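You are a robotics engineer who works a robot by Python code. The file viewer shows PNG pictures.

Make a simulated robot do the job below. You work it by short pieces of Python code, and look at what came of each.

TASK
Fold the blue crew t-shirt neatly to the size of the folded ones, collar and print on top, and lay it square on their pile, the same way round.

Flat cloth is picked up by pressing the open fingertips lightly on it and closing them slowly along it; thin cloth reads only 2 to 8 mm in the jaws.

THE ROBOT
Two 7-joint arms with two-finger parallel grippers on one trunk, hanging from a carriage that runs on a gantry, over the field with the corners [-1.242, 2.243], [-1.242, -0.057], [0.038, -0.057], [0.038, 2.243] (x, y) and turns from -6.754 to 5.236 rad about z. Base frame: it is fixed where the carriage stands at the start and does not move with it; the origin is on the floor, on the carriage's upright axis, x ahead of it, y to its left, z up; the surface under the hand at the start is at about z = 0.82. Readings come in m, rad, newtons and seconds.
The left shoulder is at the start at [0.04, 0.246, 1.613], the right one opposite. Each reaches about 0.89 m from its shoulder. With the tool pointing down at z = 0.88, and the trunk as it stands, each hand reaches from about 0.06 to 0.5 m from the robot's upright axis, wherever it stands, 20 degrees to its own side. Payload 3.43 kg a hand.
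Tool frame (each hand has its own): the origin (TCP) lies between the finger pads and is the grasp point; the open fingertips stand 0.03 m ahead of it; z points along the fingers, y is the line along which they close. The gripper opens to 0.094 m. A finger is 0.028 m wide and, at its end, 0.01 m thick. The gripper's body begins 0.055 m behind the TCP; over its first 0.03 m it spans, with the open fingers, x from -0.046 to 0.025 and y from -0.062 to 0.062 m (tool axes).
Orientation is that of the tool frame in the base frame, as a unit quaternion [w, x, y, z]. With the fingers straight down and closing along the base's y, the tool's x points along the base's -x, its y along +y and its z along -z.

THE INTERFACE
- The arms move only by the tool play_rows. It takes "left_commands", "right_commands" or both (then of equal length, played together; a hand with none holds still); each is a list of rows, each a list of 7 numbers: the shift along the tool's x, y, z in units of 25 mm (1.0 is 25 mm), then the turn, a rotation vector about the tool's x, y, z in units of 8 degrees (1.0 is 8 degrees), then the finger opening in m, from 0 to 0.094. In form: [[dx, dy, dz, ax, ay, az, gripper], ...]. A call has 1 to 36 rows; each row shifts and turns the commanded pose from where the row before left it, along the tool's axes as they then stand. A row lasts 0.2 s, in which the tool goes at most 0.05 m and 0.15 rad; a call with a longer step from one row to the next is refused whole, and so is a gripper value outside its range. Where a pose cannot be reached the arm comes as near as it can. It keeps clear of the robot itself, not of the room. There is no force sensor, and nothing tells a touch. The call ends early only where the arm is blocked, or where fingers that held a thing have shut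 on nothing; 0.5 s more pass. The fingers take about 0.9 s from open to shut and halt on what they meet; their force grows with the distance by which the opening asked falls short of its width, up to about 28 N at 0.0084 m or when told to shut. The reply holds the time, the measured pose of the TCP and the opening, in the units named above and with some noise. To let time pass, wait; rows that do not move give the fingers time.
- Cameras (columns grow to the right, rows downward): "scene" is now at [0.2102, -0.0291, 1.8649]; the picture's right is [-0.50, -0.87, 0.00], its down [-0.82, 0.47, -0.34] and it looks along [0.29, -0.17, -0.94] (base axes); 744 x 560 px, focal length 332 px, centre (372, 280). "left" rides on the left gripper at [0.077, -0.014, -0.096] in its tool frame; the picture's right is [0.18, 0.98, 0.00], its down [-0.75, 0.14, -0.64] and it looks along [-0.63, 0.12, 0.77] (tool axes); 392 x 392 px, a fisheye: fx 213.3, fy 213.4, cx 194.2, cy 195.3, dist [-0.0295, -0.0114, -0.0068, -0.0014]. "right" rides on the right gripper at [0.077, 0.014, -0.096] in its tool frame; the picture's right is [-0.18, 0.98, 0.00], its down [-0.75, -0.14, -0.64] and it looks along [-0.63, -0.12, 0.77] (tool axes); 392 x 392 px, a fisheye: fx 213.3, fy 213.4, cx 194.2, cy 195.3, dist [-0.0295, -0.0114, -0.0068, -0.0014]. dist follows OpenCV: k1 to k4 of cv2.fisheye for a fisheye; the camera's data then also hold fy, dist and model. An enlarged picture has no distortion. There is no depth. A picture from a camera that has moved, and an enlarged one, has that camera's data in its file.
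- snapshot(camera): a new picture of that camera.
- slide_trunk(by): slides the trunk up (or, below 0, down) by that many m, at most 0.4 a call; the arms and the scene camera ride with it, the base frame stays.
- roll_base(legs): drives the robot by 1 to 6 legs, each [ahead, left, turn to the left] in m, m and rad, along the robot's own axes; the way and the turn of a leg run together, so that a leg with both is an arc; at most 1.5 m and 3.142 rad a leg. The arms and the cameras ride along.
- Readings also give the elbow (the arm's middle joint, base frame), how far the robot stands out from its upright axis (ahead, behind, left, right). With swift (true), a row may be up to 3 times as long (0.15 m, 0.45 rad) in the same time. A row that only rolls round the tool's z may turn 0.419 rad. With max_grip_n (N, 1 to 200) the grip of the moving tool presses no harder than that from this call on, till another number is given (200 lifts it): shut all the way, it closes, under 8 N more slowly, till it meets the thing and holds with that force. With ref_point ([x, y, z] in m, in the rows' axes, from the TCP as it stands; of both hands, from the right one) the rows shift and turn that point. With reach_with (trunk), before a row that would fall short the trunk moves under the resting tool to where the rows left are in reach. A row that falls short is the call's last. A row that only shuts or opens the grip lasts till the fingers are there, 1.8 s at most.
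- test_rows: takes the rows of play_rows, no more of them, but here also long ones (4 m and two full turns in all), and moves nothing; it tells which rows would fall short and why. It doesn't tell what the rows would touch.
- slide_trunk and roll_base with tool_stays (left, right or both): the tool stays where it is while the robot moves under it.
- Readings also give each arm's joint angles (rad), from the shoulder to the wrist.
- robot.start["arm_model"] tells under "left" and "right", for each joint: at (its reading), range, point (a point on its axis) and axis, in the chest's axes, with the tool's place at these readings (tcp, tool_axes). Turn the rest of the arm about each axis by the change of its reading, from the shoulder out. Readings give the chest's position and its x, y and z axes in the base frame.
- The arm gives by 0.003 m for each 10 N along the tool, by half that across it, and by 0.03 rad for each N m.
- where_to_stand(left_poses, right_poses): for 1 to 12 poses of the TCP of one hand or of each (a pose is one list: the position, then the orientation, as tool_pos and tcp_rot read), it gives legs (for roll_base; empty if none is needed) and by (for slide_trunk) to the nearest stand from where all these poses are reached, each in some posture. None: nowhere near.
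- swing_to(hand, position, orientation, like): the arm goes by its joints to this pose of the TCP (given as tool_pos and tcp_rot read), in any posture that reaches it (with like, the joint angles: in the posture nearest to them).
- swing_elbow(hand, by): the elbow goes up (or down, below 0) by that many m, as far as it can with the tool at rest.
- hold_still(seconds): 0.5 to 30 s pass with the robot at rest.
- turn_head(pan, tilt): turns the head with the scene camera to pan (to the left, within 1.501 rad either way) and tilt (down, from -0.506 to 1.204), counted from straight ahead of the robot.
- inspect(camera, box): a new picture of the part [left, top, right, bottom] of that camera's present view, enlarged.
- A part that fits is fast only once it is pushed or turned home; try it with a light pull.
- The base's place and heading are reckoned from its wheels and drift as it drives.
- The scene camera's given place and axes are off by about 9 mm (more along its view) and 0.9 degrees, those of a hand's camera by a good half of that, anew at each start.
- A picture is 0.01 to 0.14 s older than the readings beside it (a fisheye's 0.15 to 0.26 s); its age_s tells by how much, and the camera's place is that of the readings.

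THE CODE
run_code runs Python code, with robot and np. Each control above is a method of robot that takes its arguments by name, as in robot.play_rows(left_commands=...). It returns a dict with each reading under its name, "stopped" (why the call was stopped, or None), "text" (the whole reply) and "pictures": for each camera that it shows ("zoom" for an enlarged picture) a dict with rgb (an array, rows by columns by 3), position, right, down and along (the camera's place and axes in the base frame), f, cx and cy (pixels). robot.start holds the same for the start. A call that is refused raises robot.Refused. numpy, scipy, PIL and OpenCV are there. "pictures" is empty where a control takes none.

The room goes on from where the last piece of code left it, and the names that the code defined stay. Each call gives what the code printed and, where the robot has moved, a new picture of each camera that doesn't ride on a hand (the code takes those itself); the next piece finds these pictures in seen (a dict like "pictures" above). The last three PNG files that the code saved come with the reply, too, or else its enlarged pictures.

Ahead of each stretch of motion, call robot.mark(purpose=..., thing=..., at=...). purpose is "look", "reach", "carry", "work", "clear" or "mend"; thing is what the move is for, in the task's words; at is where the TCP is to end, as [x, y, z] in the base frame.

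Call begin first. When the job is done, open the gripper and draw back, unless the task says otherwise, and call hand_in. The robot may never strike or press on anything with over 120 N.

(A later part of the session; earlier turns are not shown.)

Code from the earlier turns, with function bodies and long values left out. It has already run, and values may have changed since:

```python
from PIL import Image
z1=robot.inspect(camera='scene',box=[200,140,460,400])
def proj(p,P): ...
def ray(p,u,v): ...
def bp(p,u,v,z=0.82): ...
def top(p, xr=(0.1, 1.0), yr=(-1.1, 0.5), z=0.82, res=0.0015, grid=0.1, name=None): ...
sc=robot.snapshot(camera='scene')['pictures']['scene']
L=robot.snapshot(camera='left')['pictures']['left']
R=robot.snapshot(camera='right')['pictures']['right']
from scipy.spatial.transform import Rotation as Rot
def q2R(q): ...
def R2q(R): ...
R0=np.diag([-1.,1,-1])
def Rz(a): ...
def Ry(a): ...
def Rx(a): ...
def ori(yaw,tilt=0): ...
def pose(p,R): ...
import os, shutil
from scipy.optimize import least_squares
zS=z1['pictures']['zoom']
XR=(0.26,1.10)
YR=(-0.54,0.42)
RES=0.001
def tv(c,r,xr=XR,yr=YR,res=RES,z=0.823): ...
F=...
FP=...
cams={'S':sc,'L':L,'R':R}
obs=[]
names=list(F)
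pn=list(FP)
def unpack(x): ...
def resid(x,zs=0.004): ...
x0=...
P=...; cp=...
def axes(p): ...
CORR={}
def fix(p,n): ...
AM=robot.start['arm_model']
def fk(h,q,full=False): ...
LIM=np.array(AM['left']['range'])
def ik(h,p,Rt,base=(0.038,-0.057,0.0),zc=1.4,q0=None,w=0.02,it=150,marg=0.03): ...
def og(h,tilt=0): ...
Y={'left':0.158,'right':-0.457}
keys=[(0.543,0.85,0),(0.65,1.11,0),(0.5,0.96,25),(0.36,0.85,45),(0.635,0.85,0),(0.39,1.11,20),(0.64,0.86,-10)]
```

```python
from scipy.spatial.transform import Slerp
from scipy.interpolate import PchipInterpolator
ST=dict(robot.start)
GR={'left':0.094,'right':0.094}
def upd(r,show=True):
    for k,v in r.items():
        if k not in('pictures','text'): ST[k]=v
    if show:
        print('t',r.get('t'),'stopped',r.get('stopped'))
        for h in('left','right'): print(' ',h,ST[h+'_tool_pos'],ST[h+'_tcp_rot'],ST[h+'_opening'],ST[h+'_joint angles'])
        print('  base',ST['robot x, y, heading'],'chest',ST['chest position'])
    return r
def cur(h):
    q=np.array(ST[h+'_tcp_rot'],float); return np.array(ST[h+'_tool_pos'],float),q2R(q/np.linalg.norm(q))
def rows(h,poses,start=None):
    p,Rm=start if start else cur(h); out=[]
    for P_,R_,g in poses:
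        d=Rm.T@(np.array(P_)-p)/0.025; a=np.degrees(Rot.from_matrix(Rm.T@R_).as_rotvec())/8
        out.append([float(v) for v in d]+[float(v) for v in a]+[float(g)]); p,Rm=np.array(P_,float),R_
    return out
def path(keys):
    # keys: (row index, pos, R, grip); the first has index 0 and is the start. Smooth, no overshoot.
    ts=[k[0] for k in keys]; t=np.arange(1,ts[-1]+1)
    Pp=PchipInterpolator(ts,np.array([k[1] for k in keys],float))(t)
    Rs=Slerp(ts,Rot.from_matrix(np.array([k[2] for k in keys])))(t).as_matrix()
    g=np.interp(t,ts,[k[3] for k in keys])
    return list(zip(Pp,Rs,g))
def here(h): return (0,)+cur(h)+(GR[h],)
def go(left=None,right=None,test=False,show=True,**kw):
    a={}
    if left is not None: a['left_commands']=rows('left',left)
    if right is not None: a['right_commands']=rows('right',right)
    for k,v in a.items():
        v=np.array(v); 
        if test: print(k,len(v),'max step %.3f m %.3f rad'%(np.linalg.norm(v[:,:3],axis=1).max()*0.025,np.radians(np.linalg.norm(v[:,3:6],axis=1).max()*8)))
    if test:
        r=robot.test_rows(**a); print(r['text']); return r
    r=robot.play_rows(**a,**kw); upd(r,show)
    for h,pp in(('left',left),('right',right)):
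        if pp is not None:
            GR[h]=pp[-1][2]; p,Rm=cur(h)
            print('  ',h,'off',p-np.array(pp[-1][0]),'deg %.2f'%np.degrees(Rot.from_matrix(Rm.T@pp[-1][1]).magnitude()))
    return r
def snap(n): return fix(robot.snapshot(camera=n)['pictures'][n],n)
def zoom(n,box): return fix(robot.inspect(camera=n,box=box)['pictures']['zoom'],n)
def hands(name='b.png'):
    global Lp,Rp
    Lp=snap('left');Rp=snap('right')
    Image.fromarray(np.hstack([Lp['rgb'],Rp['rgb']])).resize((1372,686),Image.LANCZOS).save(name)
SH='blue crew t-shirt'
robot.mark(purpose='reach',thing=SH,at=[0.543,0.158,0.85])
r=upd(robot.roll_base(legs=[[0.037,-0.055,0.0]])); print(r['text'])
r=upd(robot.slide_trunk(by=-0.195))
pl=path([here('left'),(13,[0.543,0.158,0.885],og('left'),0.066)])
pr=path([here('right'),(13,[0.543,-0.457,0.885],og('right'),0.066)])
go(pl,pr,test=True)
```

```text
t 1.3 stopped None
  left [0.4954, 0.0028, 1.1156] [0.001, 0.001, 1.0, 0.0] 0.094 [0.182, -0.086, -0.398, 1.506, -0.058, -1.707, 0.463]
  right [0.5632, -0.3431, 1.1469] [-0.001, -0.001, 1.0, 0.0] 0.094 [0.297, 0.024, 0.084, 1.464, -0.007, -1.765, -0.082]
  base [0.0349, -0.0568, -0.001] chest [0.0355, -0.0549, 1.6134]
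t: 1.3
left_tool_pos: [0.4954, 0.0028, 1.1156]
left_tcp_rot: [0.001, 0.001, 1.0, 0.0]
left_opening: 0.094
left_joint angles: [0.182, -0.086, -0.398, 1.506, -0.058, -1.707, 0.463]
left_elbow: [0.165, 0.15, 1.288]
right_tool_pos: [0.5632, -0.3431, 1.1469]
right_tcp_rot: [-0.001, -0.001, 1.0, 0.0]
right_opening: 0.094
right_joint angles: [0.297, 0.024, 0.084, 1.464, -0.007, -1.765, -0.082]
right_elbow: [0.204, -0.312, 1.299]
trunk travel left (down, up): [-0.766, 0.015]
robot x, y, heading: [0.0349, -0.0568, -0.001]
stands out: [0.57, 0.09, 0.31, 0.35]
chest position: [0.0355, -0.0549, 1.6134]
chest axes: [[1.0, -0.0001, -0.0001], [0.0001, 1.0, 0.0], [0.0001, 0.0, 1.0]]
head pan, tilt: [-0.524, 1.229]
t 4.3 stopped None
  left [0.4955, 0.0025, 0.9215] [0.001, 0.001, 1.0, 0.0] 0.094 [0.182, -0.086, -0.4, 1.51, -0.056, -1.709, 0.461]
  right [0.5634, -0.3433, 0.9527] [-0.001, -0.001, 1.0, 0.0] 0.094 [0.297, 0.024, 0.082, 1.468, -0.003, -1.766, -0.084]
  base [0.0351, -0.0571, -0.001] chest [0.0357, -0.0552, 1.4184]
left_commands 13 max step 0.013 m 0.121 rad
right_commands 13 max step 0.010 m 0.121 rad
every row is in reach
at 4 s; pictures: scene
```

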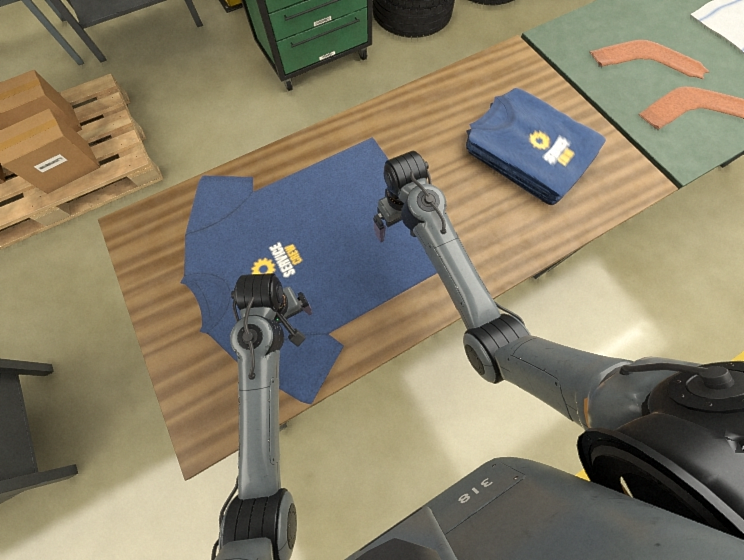

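```python
sc1=snap('scene'); L1=snap('left'); R1=snap('right')
go(pl,pr)
hands('b.png'); L2,R2=Lp,Rp
a=top(L2,xr=(0.40,0.72),yr=(-0.08,0.26),z=0.826,res=0.0005,grid=0.05,name='a.png')
b=top(R2,xr=(0.40,0.72),yr=(-0.56,-0.22),z=0.826,res=0.0005,grid=0.05,name='c.png')
Image.fromarray(np.hstack([np.array(Image.open('a.png')),np.array(Image.open('c.png'))[:a.shape[0]]])).save('a.png')
top(sc1,xr=XR,yr=YR,z=0.826,res=RES,grid=0.05,name='c.png')
```

```text
t 7.8 stopped None
  left [0.5436, 0.1579, 0.8841] [-0.001, 0.706, 0.708, -0.002] 0.0659 [0.305, 0.01, 0.063, 1.265, -0.855, -1.581, -0.773]
  right [0.5427, -0.457, 0.8847] [0.0, -0.706, 0.708, 0.0] 0.0651 [0.333, 0.166, 0.387, 1.18, -0.777, -1.541, -1.211]
  base [0.0351, -0.0571, -0.001] chest [0.0357, -0.0552, 1.4183]
   left off [ 0.0006 -0.0001 -0.0009] deg 0.30
   right off [-0.0003  0.     -0.0003] deg 0.16
at 8 s; pictures: scene, b.png, a.png, c.png
```

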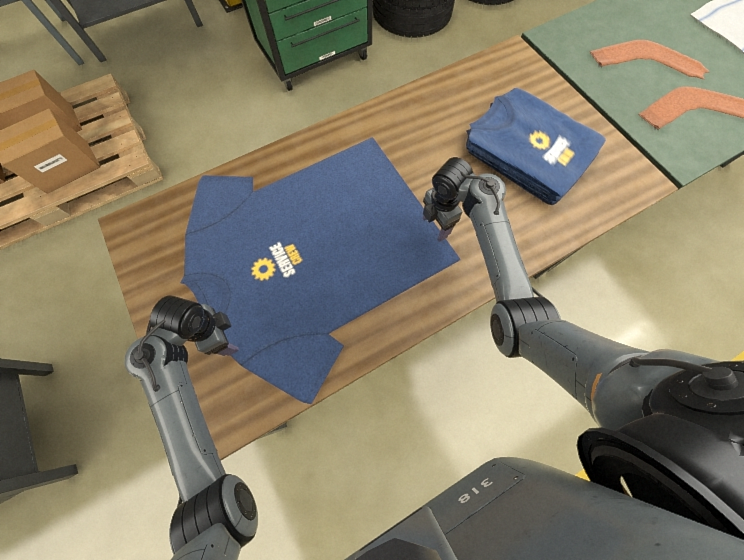

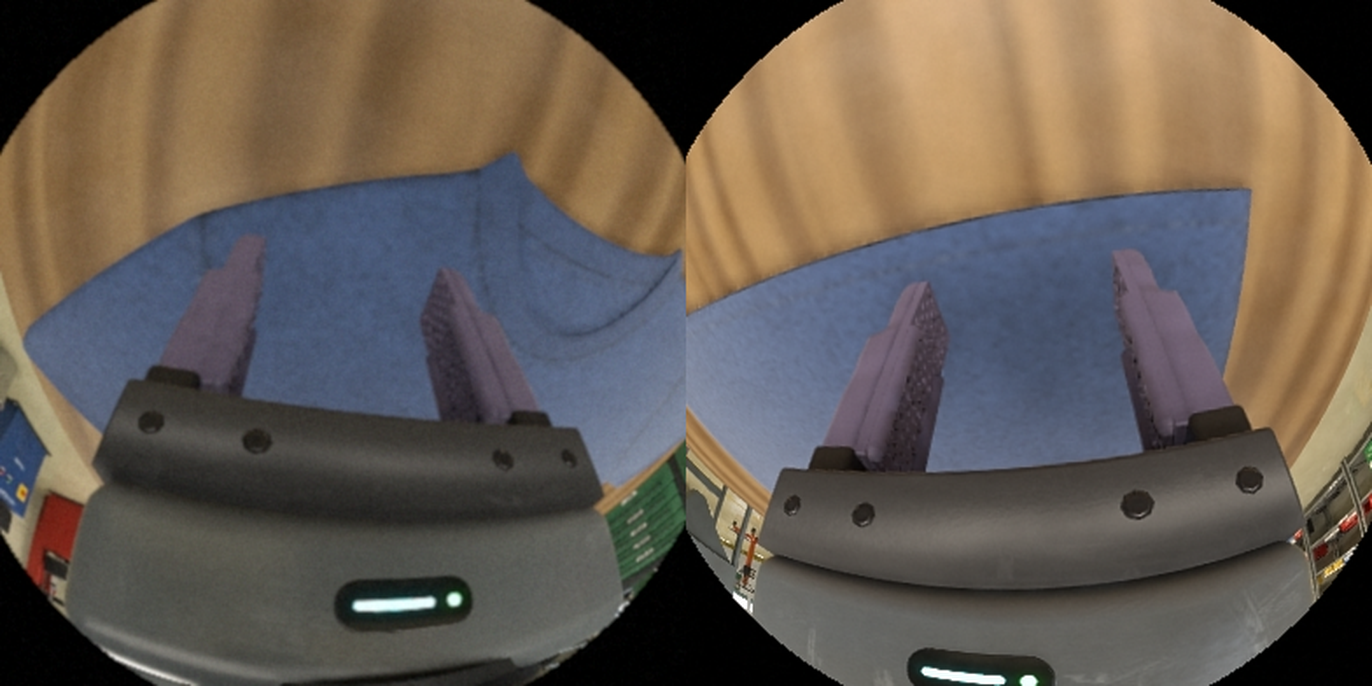

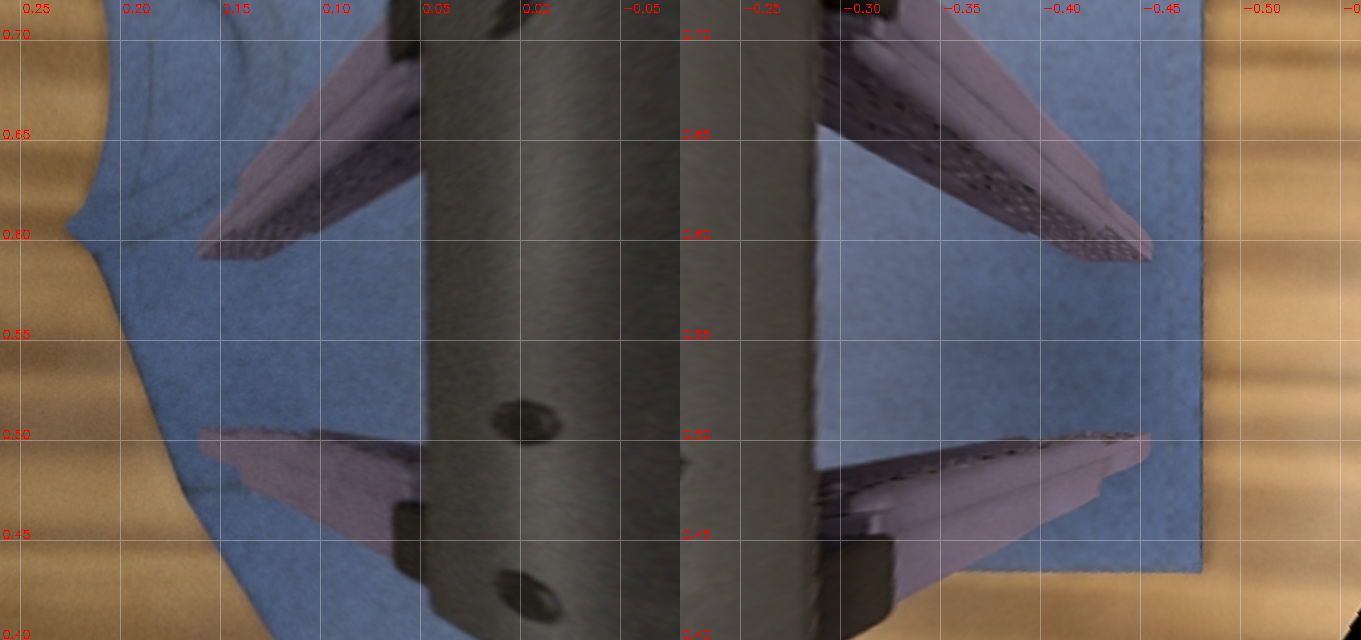

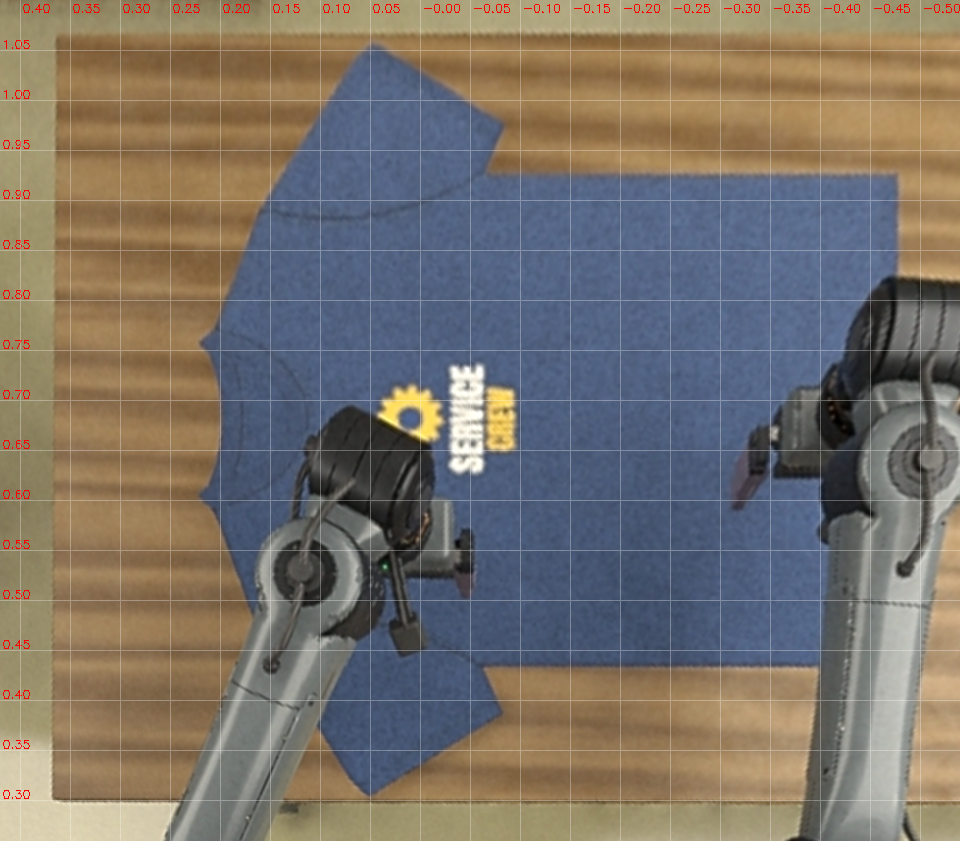

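```python
YL,YRr=0.162,-0.461
def two(keys,yl=None,yr=None,**kw):
    # keys: (row, x, z, tilt, grip, spread)
    yl=YL if yl is None else yl; yr=YRr if yr is None else yr
    pl=path([here('left')]+[(k[0],[k[1],yl+k[5],k[2]],og('left',k[3]),k[4]) for k in keys])
    pr=path([here('right')]+[(k[0],[k[1],yr-k[5],k[2]],og('right',k[3]),k[4]) for k in keys])
    return go(pl,pr,**kw)
two([(2,0.545,0.862,0,0.066,0),(5,0.545,0.850,0,0.066,0)])
hands('b.png')
```

```text
t 9.0 stopped None
  left [0.5459, 0.1618, 0.8527] [0.001, 0.709, 0.705, 0.001] 0.0659 [0.321, 0.082, -0.045, 1.166, -0.792, -1.442, -0.77]
  right [0.5458, -0.4616, 0.8524] [-0.001, -0.706, 0.708, -0.001] 0.0651 [0.346, 0.227, 0.288, 1.051, -0.707, -1.408, -1.216]
  base [0.035, -0.0571, -0.001] chest [0.0358, -0.0553, 1.4187]
   left off [ 0.0009 -0.0002  0.0027] deg 0.36
   right off [ 0.0008 -0.0006  0.0024] deg 0.23
at 9 s; pictures: scene, b.png
```

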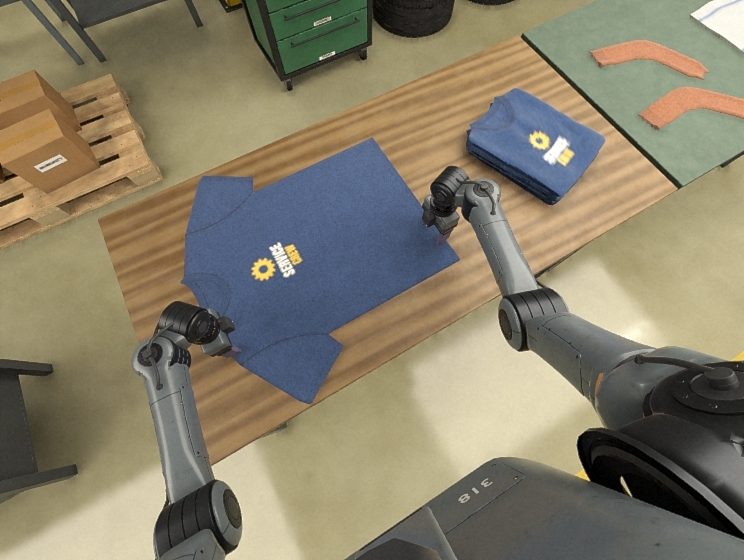

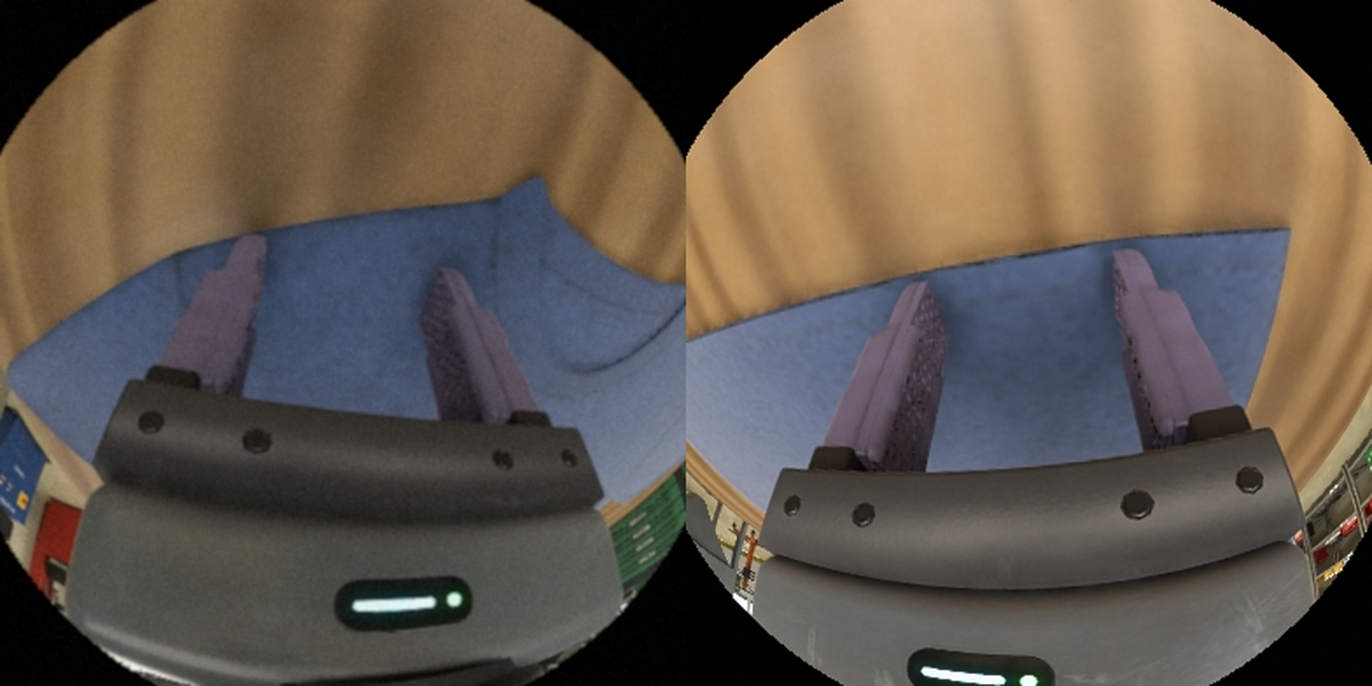

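```python
two([(1,0.5455,0.851,0,0.06,0),(9,0.5455,0.851,0,0.0,0),(11,0.5455,0.851,0,0.0,0)])
hands('b.png')
```

```text
t 18.0 stopped None
  left [0.5476, 0.1615, 0.8528] [0.003, 0.706, 0.708, 0.001] 0.0086 [0.323, 0.08, -0.042, 1.164, -0.791, -1.44, -0.766]
  right [0.5475, -0.4612, 0.8523] [-0.001, 0.708, -0.706, 0.002] 0.0086 [0.346, 0.229, 0.286, 1.051, -0.712, -1.403, -1.218]
  base [0.0351, -0.0571, -0.001] chest [0.0365, -0.0554, 1.4184]
   left off [ 0.0021 -0.0005  0.0018] deg 0.40
   right off [ 0.002  -0.0002  0.0013] deg 0.30
at 18 s; pictures: scene, b.png
```

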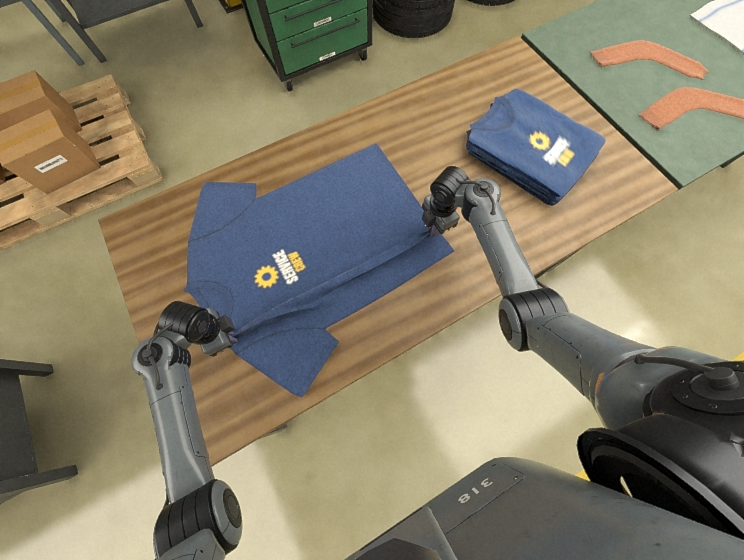

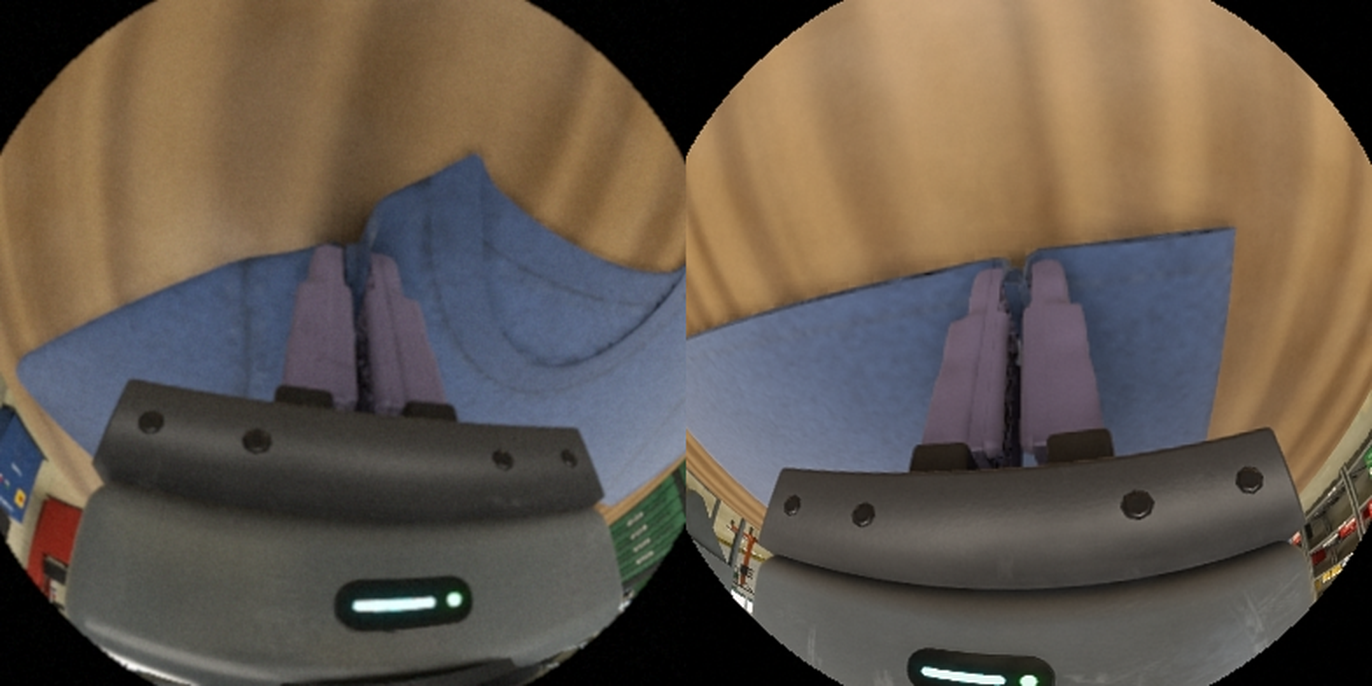

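```python
robot.mark(purpose='work',thing=SH+': fold the near side under',at=[0.36,0.162,0.86])
K=[(2,0.549,0.868,0,0,0.001),(7,0.585,0.99,12,0,0.003),(13,0.62,1.09,25,0,0.003)]
r=two(K,test=True)
if 'every row' in r['text']:
    two(K); hands('b.png')
    Image.fromarray(zoom('scene',[120,110,500,420])['rgb']).save('a.png')
```

```text
left_commands 13 max step 0.030 m 0.042 rad
right_commands 13 max step 0.030 m 0.042 rad
every row is in reach
t 21.1 stopped None
  left [0.6176, 0.1646, 1.0853] [0.15, 0.692, 0.69, 0.151] 0.0047 [0.394, -0.115, 0.204, 1.703, -0.951, -1.702, -0.834]
  right [0.618, -0.4641, 1.0865] [-0.153, 0.692, -0.69, 0.148] 0.0055 [0.539, -0.051, 0.702, 1.583, -0.963, -1.695, -1.309]
  base [0.0351, -0.0571, -0.001] chest [0.0356, -0.0552, 1.4183]
   left off [-0.0024 -0.0004 -0.0047] deg 0.46
   right off [-0.002  -0.0001 -0.0035] deg 0.61
at 23 s; pictures: scene, b.png, a.png
```

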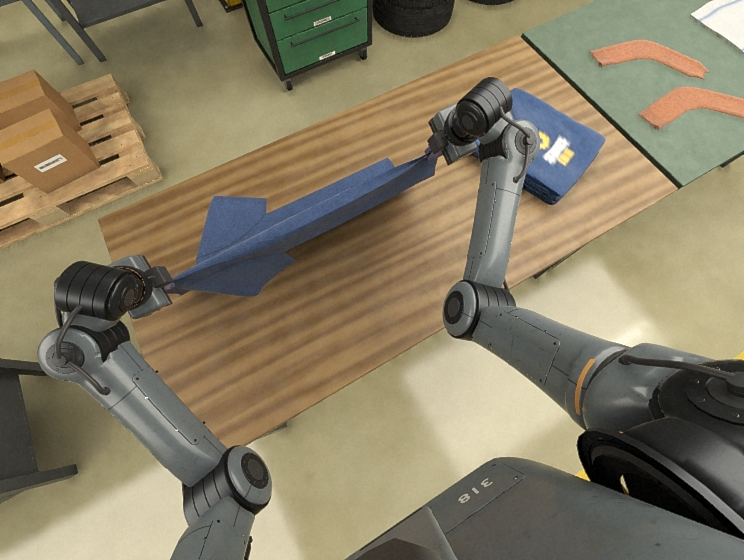

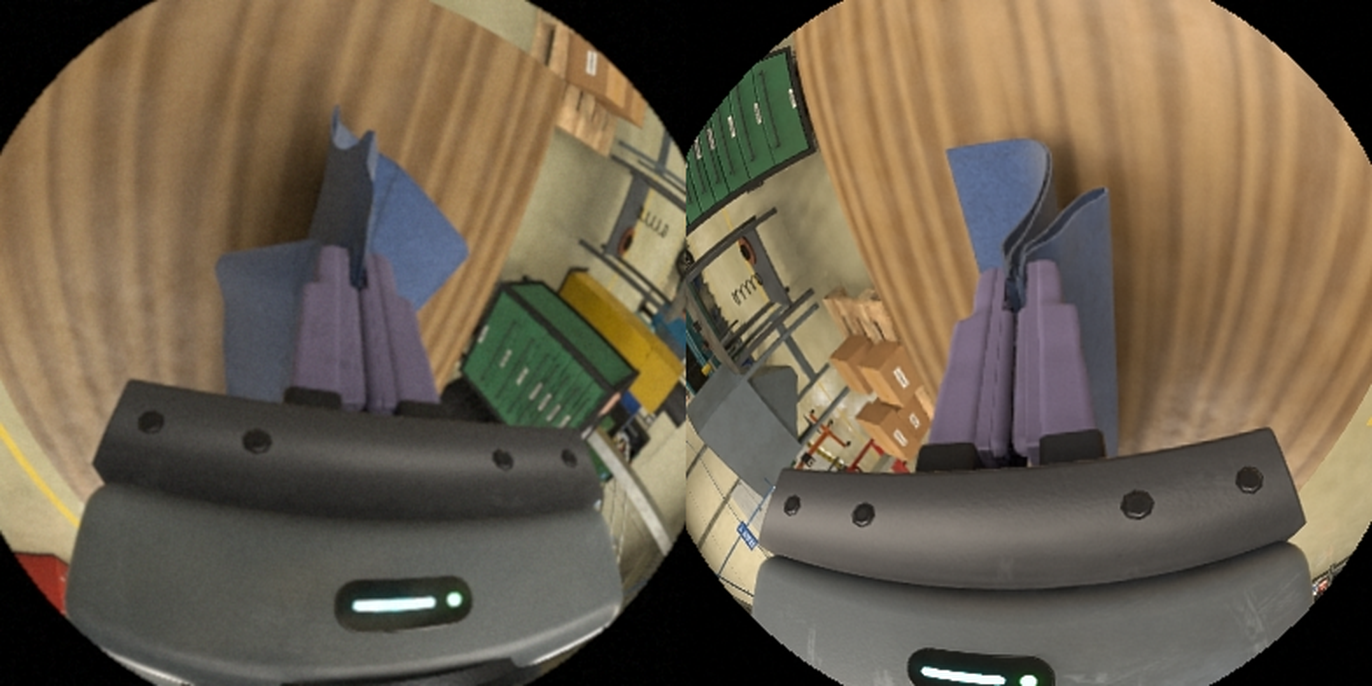

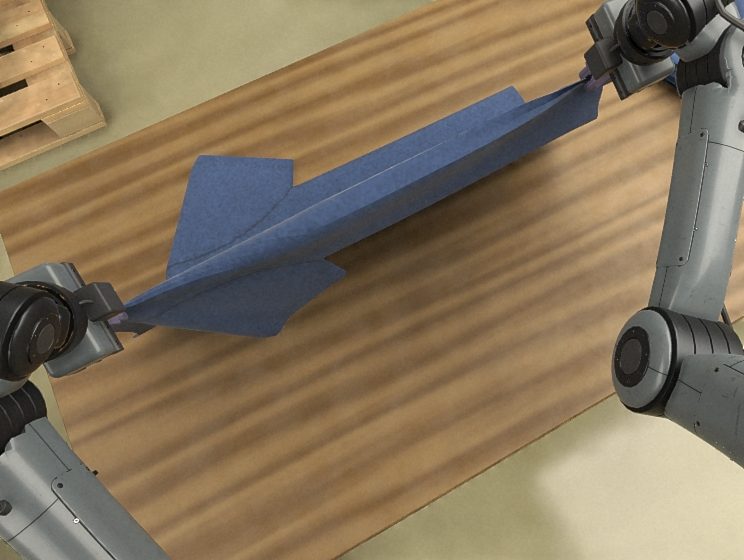

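```python
def tri(obs):
    A=np.zeros((3,3));b=np.zeros(3);rs=[]
    for p,u,v in obs:
        D=ray(p,u,v); M=np.eye(3)-np.outer(D,D); A+=M; b+=M@p['position']; rs.append((M,p['position']))
    X=np.linalg.solve(A,b); return X,[round(float(np.linalg.norm(M@(X-o))),4) for M,o in rs]
zz=zoom('scene',[120,110,500,420])
print('sleeve tip',tri([(zz,277,335),(Lp,218/1.75,258/1.75)]))
print('hem corner near',tri([(zz,598,117),(Rp,(1107-686)/1.75,188/1.75)]))
print('hem corner far',tri([(zz,513,86),(Rp,(947-686)/1.75,150/1.75)]))
print('far sleeve tip',tri([(zz,200,155),(Lp,468/1.75,250/1.75)]))
for z in (0.825,0.85,0.88,0.91): print(z,bp(zz,277,335,z),bp(zz,347,271,z))
Image.fromarray(zoom('left',[90,40,290,240])['rgb']).resize((784,784)).save('a.png')
Image.fromarray(zoom('right',[110,50,290,230])['rgb']).resize((784,784)).save('b.png')
```

```text
sleeve tip (array([0.6178, 0.0544, 0.8261]), [0.0005, 0.0005])
hem corner near (array([ 0.616 , -0.4801,  0.985 ]), [0.001, 0.001])
hem corner far (array([ 0.8325, -0.4809,  0.8239]), [0.0009, 0.0009])
far sleeve tip (array([0.9881, 0.0443, 0.8079]), [0.0033, 0.0033])
0.825 [0.6188 0.0544 0.825 ] [ 0.66   -0.0801  0.825 ]
0.85 [0.6078 0.0504 0.85  ] [ 0.6478 -0.0801  0.85  ]
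0.88 [0.5945 0.0456 0.88  ] [ 0.6331 -0.0802  0.88  ]
0.91 [0.5813 0.0408 0.91  ] [ 0.6184 -0.0802  0.91  ]
at 23 s; pictures: a.png, b.png
```

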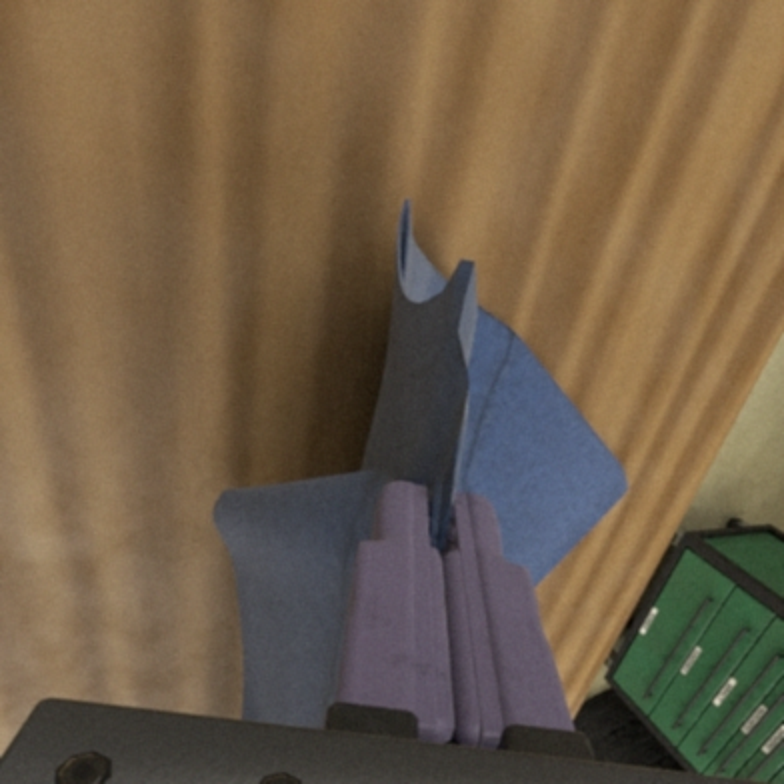

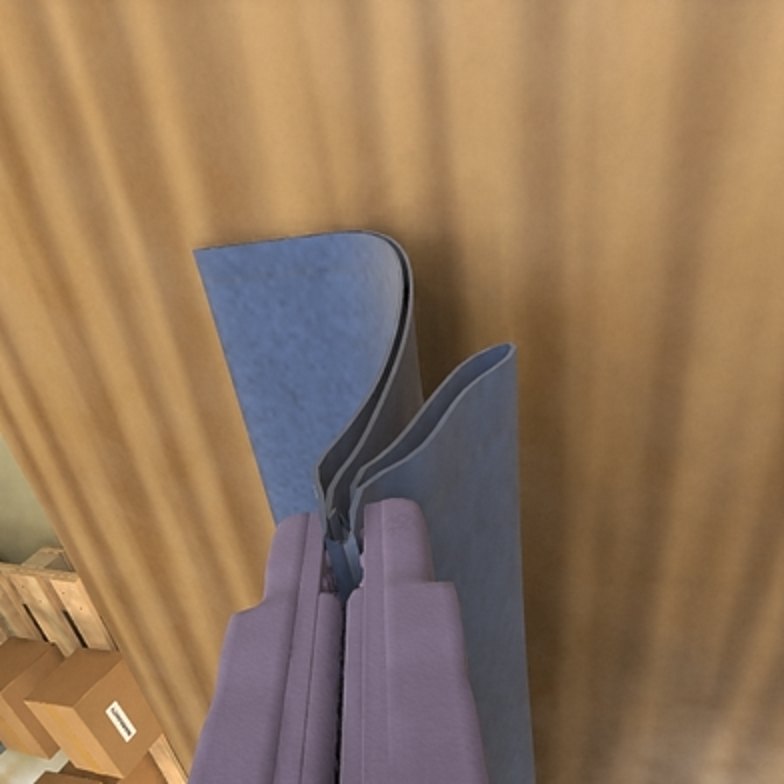

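```python
CMD={h:cur(h) for h in('left','right')}
def resync():
    for h in CMD: CMD[h]=cur(h)
def here(h): return (0,)+tuple(CMD[h])+(GR[h],)
def go(left=None,right=None,test=False,show=True,check=True,**kw):
    a={}
    if left is not None: a['left_commands']=rows('left',left,CMD['left'])
    if right is not None: a['right_commands']=rows('right',right,CMD['right'])
    for k,v in a.items():
        v=np.array(v); print(k,len(v),'max step %.3f m %.3f rad'%(np.linalg.norm(v[:,:3],axis=1).max()*0.025,np.radians(np.linalg.norm(v[:,3:6],axis=1).max()*8)))
    if test or check:
        r=robot.test_rows(**a)
        if test or 'every row is in reach' not in r['text']:
            print(r['text'])
            if not test: raise RuntimeError('not in reach')
            return r
    r=robot.play_rows(**a,**kw); upd(r,show)
    for h,pp in(('left',left),('right',right)):
        if pp is not None:
            GR[h]=pp[-1][2]; p,Rm=cur(h); CMD[h]=(np.array(pp[-1][0]),pp[-1][1])
            print('  ',h,'off',p-np.array(pp[-1][0]),'deg %.2f'%np.degrees(Rot.from_matrix(Rm.T@pp[-1][1]).magnitude()))
    if r['stopped']: print(r['text'])
    return r
def tipk(n,x,z,t,g,s): return (n,x-0.03*np.sin(np.radians(t)),z+0.03*np.cos(np.radians(t)),t,g,s)
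K=[tipk(3,0.648,1.085,25,0,0.003),tipk(7,0.60,1.052,25,0,0.003),tipk(18,0.425,0.875,44,0,0.003),tipk(22,0.382,0.84,50,0,0.002)]
two(K); hands('b.png')
Image.fromarray(zoom('scene',[150,150,530,460])['rgb']).save('a.png')
sc2=snap('scene'); top(sc2,xr=XR,yr=YR,z=0.83,res=RES,grid=0.05,name='c.png');
```

```text
left_commands 22 max step 0.027 m 0.030 rad
right_commands 22 max step 0.027 m 0.030 rad
t 27.6 stopped None
  left [0.3603, 0.164, 0.8587] [0.297, 0.638, 0.643, 0.302] 0.0047 [-0.178, 0.749, -1.108, 1.845, 0.846, -0.571, -0.972]
  right [0.3608, -0.4627, 0.8578] [0.3, -0.639, 0.642, -0.3] 0.0055 [-0.419, -0.173, 0.763, 1.744, -0.752, -0.4, -1.627]
  base [0.0351, -0.0571, -0.001] chest [0.0359, -0.0551, 1.4183]
   left off [ 0.0013  0.     -0.0006] deg 0.59
   right off [ 0.0018  0.0003 -0.0015] deg 0.31
at 30 s; pictures: scene, b.png, a.png, c.png
```

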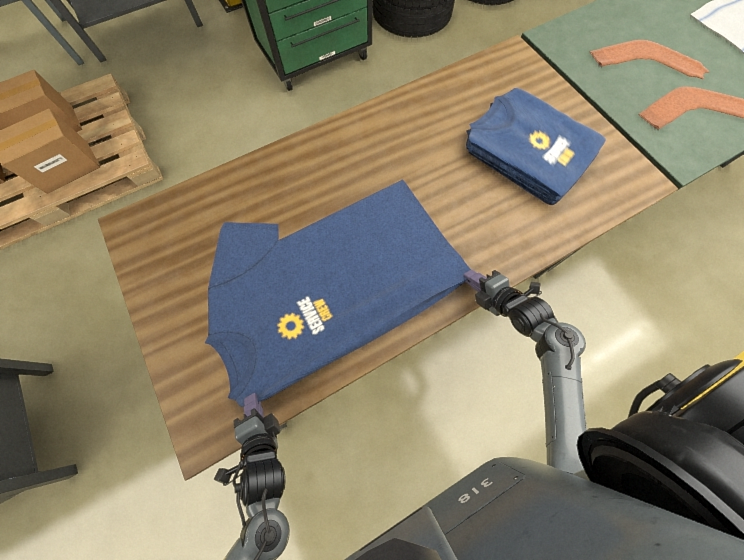

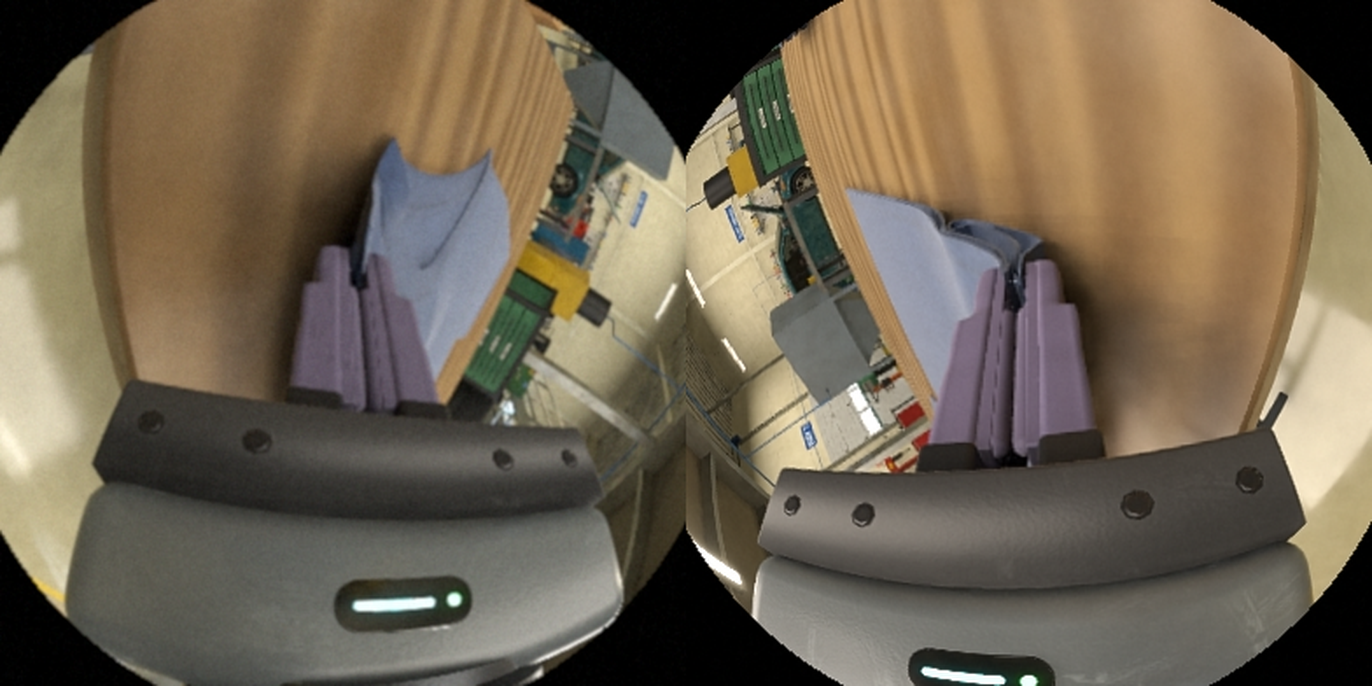

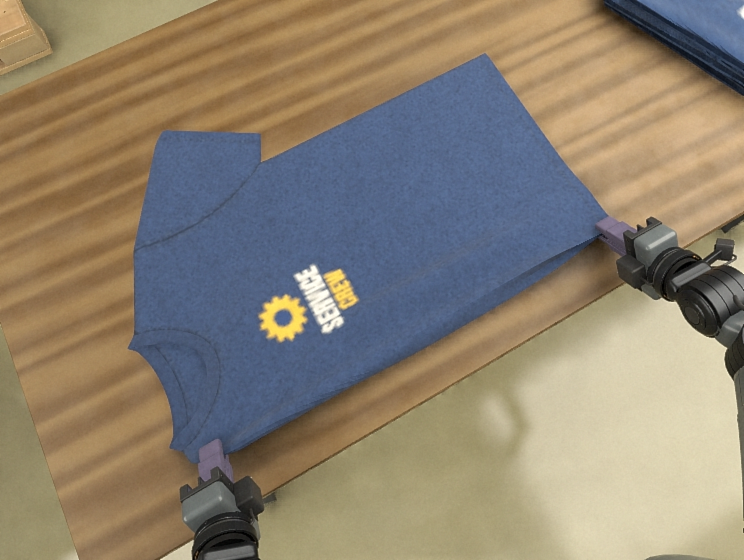

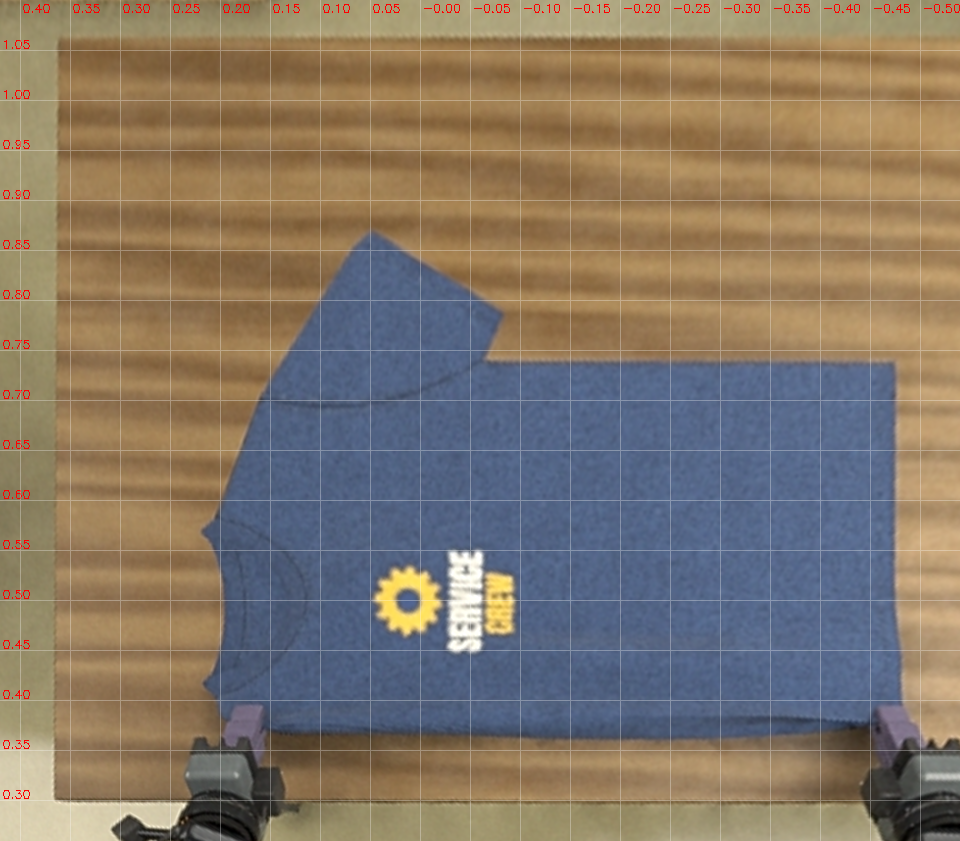

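```python
robot.mark(purpose='clear',thing=SH,at=[0.33,0.164,0.90])
def still(h,g,n=1): return [(CMD[h][0],CMD[h][1],g)]*n
k1=[tipk(3,0.358,0.858,50,0.032,0.002),tipk(6,0.37,0.895,42,0.045,0.002),tipk(13,0.56,0.885,10,0.066,0.0),tipk(17,0.628,0.858,0,0.066,0.0)]
GR['left']=GR['right']=0.028
pl=still('left',0.028)+path([here('left')]+[(k[0],[k[1],YL+k[5],k[2]],og('left',k[3]),k[4]) for k in k1])
pr=still('right',0.028)+path([here('right')]+[(k[0],[k[1],YRr-k[5],k[2]],og('right',k[3]),k[4]) for k in k1])
go(pl,pr,test=True)
go(pl[:7],pr[:7],show=False)
sc2=snap('scene'); top(sc2,xr=XR,yr=YR,z=0.83,res=RES,grid=0.05,name='c.png'); hands('b.png')
Image.fromarray(zoom('scene',[150,150,530,460])['rgb']).save('a.png')
```

```text
left_commands 18 max step 0.037 m 0.080 rad
right_commands 18 max step 0.037 m 0.080 rad
every row is in reach
left_commands 7 max step 0.018 m 0.047 rad
right_commands 7 max step 0.018 m 0.047 rad
   left off [ 0.0007 -0.0005 -0.0001] deg 0.55
   right off [ 0.0013 -0.0002 -0.0015] deg 0.38
at 33 s; pictures: scene, c.png, b.png, a.png
```

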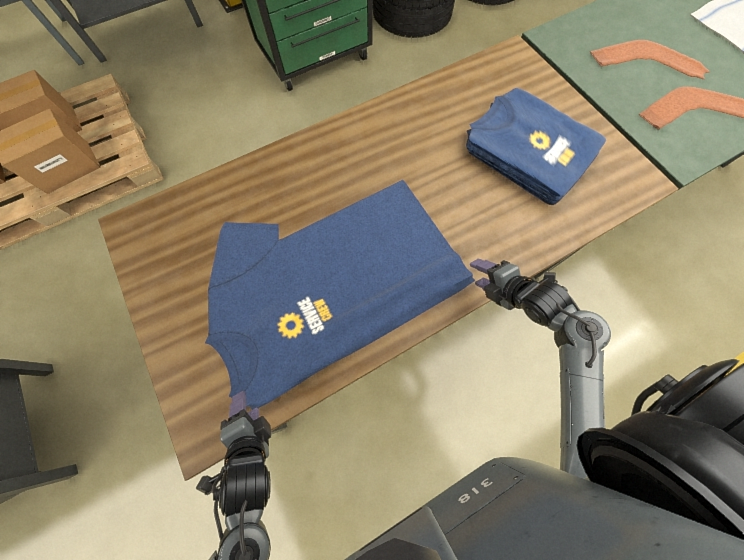

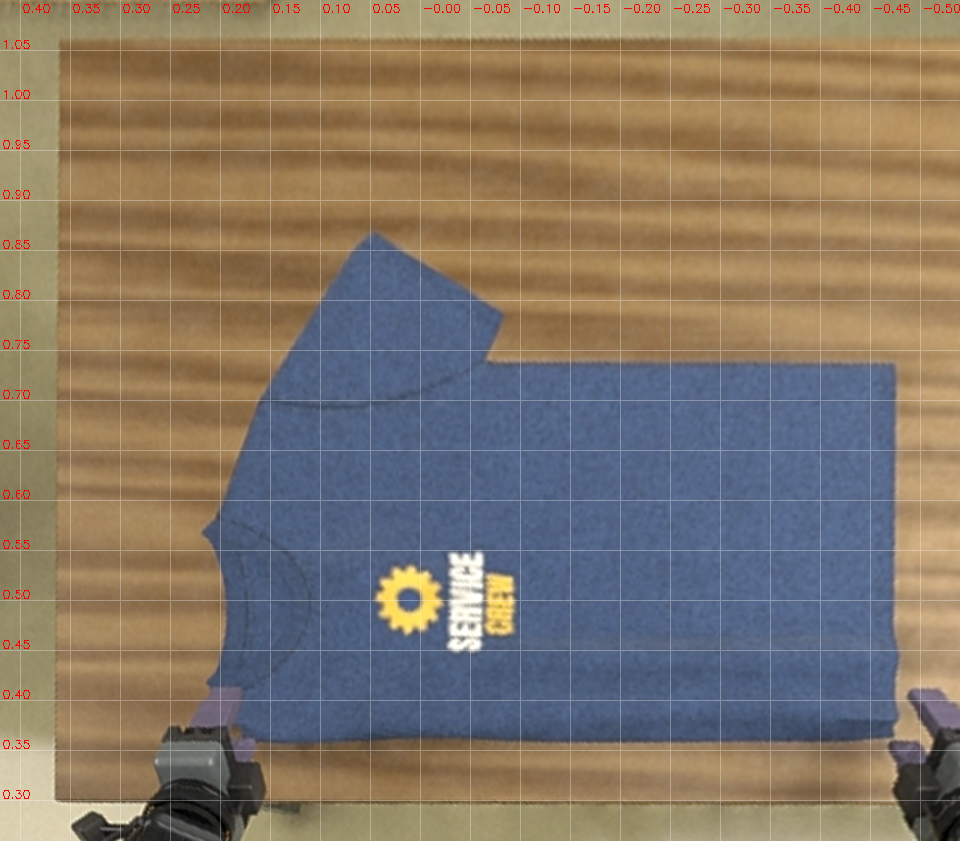

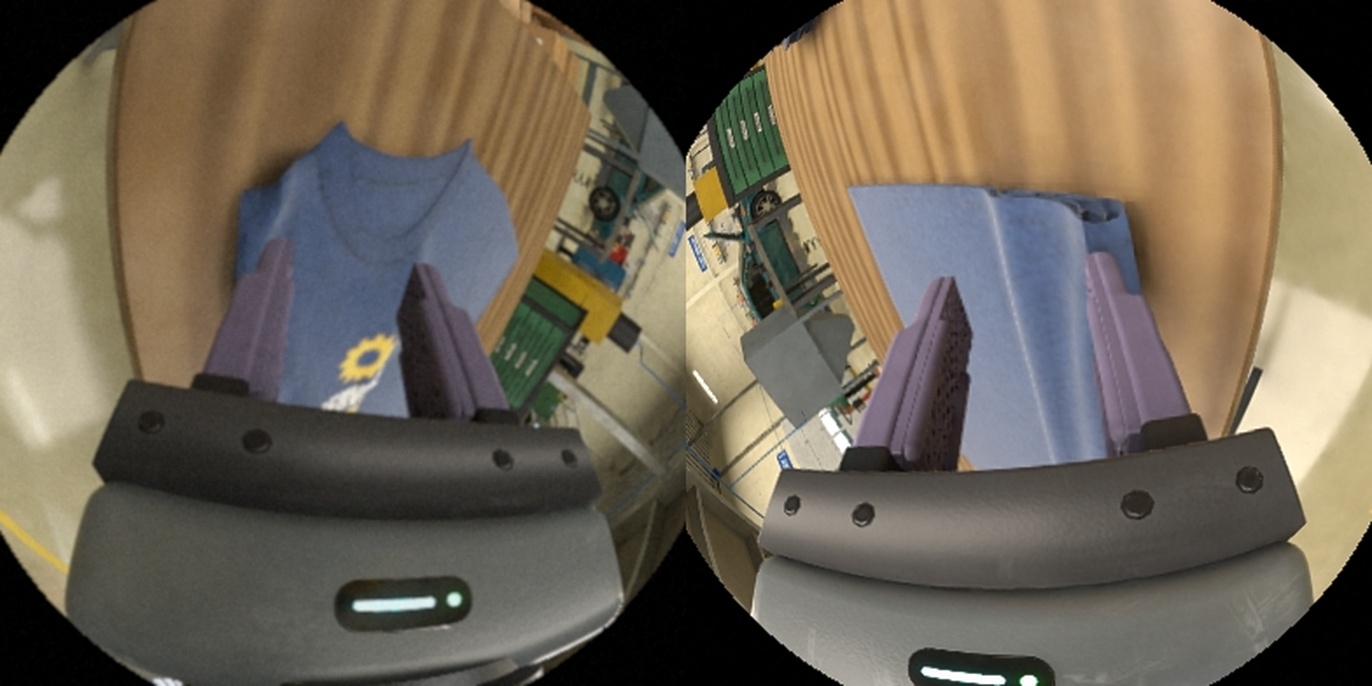

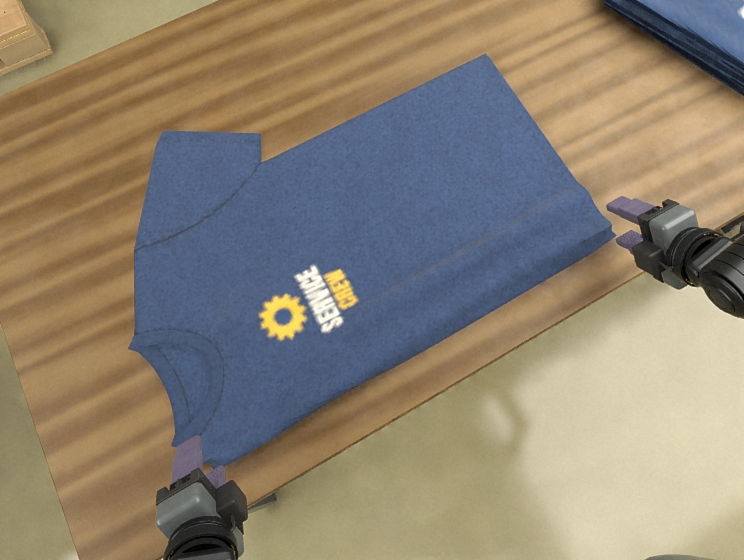

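```python
zr=zoom('right',[150,70,280,170]); Image.fromarray(zr['rgb']).resize((980,980),Image.LANCZOS).save('a.png')
zs=zoom('scene',[400,210,500,310]); Image.fromarray(zs['rgb']).save('b.png')
top(Rp,xr=(0.32,0.78),yr=(-0.54,-0.2),z=0.828,res=0.0005,grid=0.05,name='c.png');
```

```text
at 33 s; pictures: a.png, b.png, c.png
```

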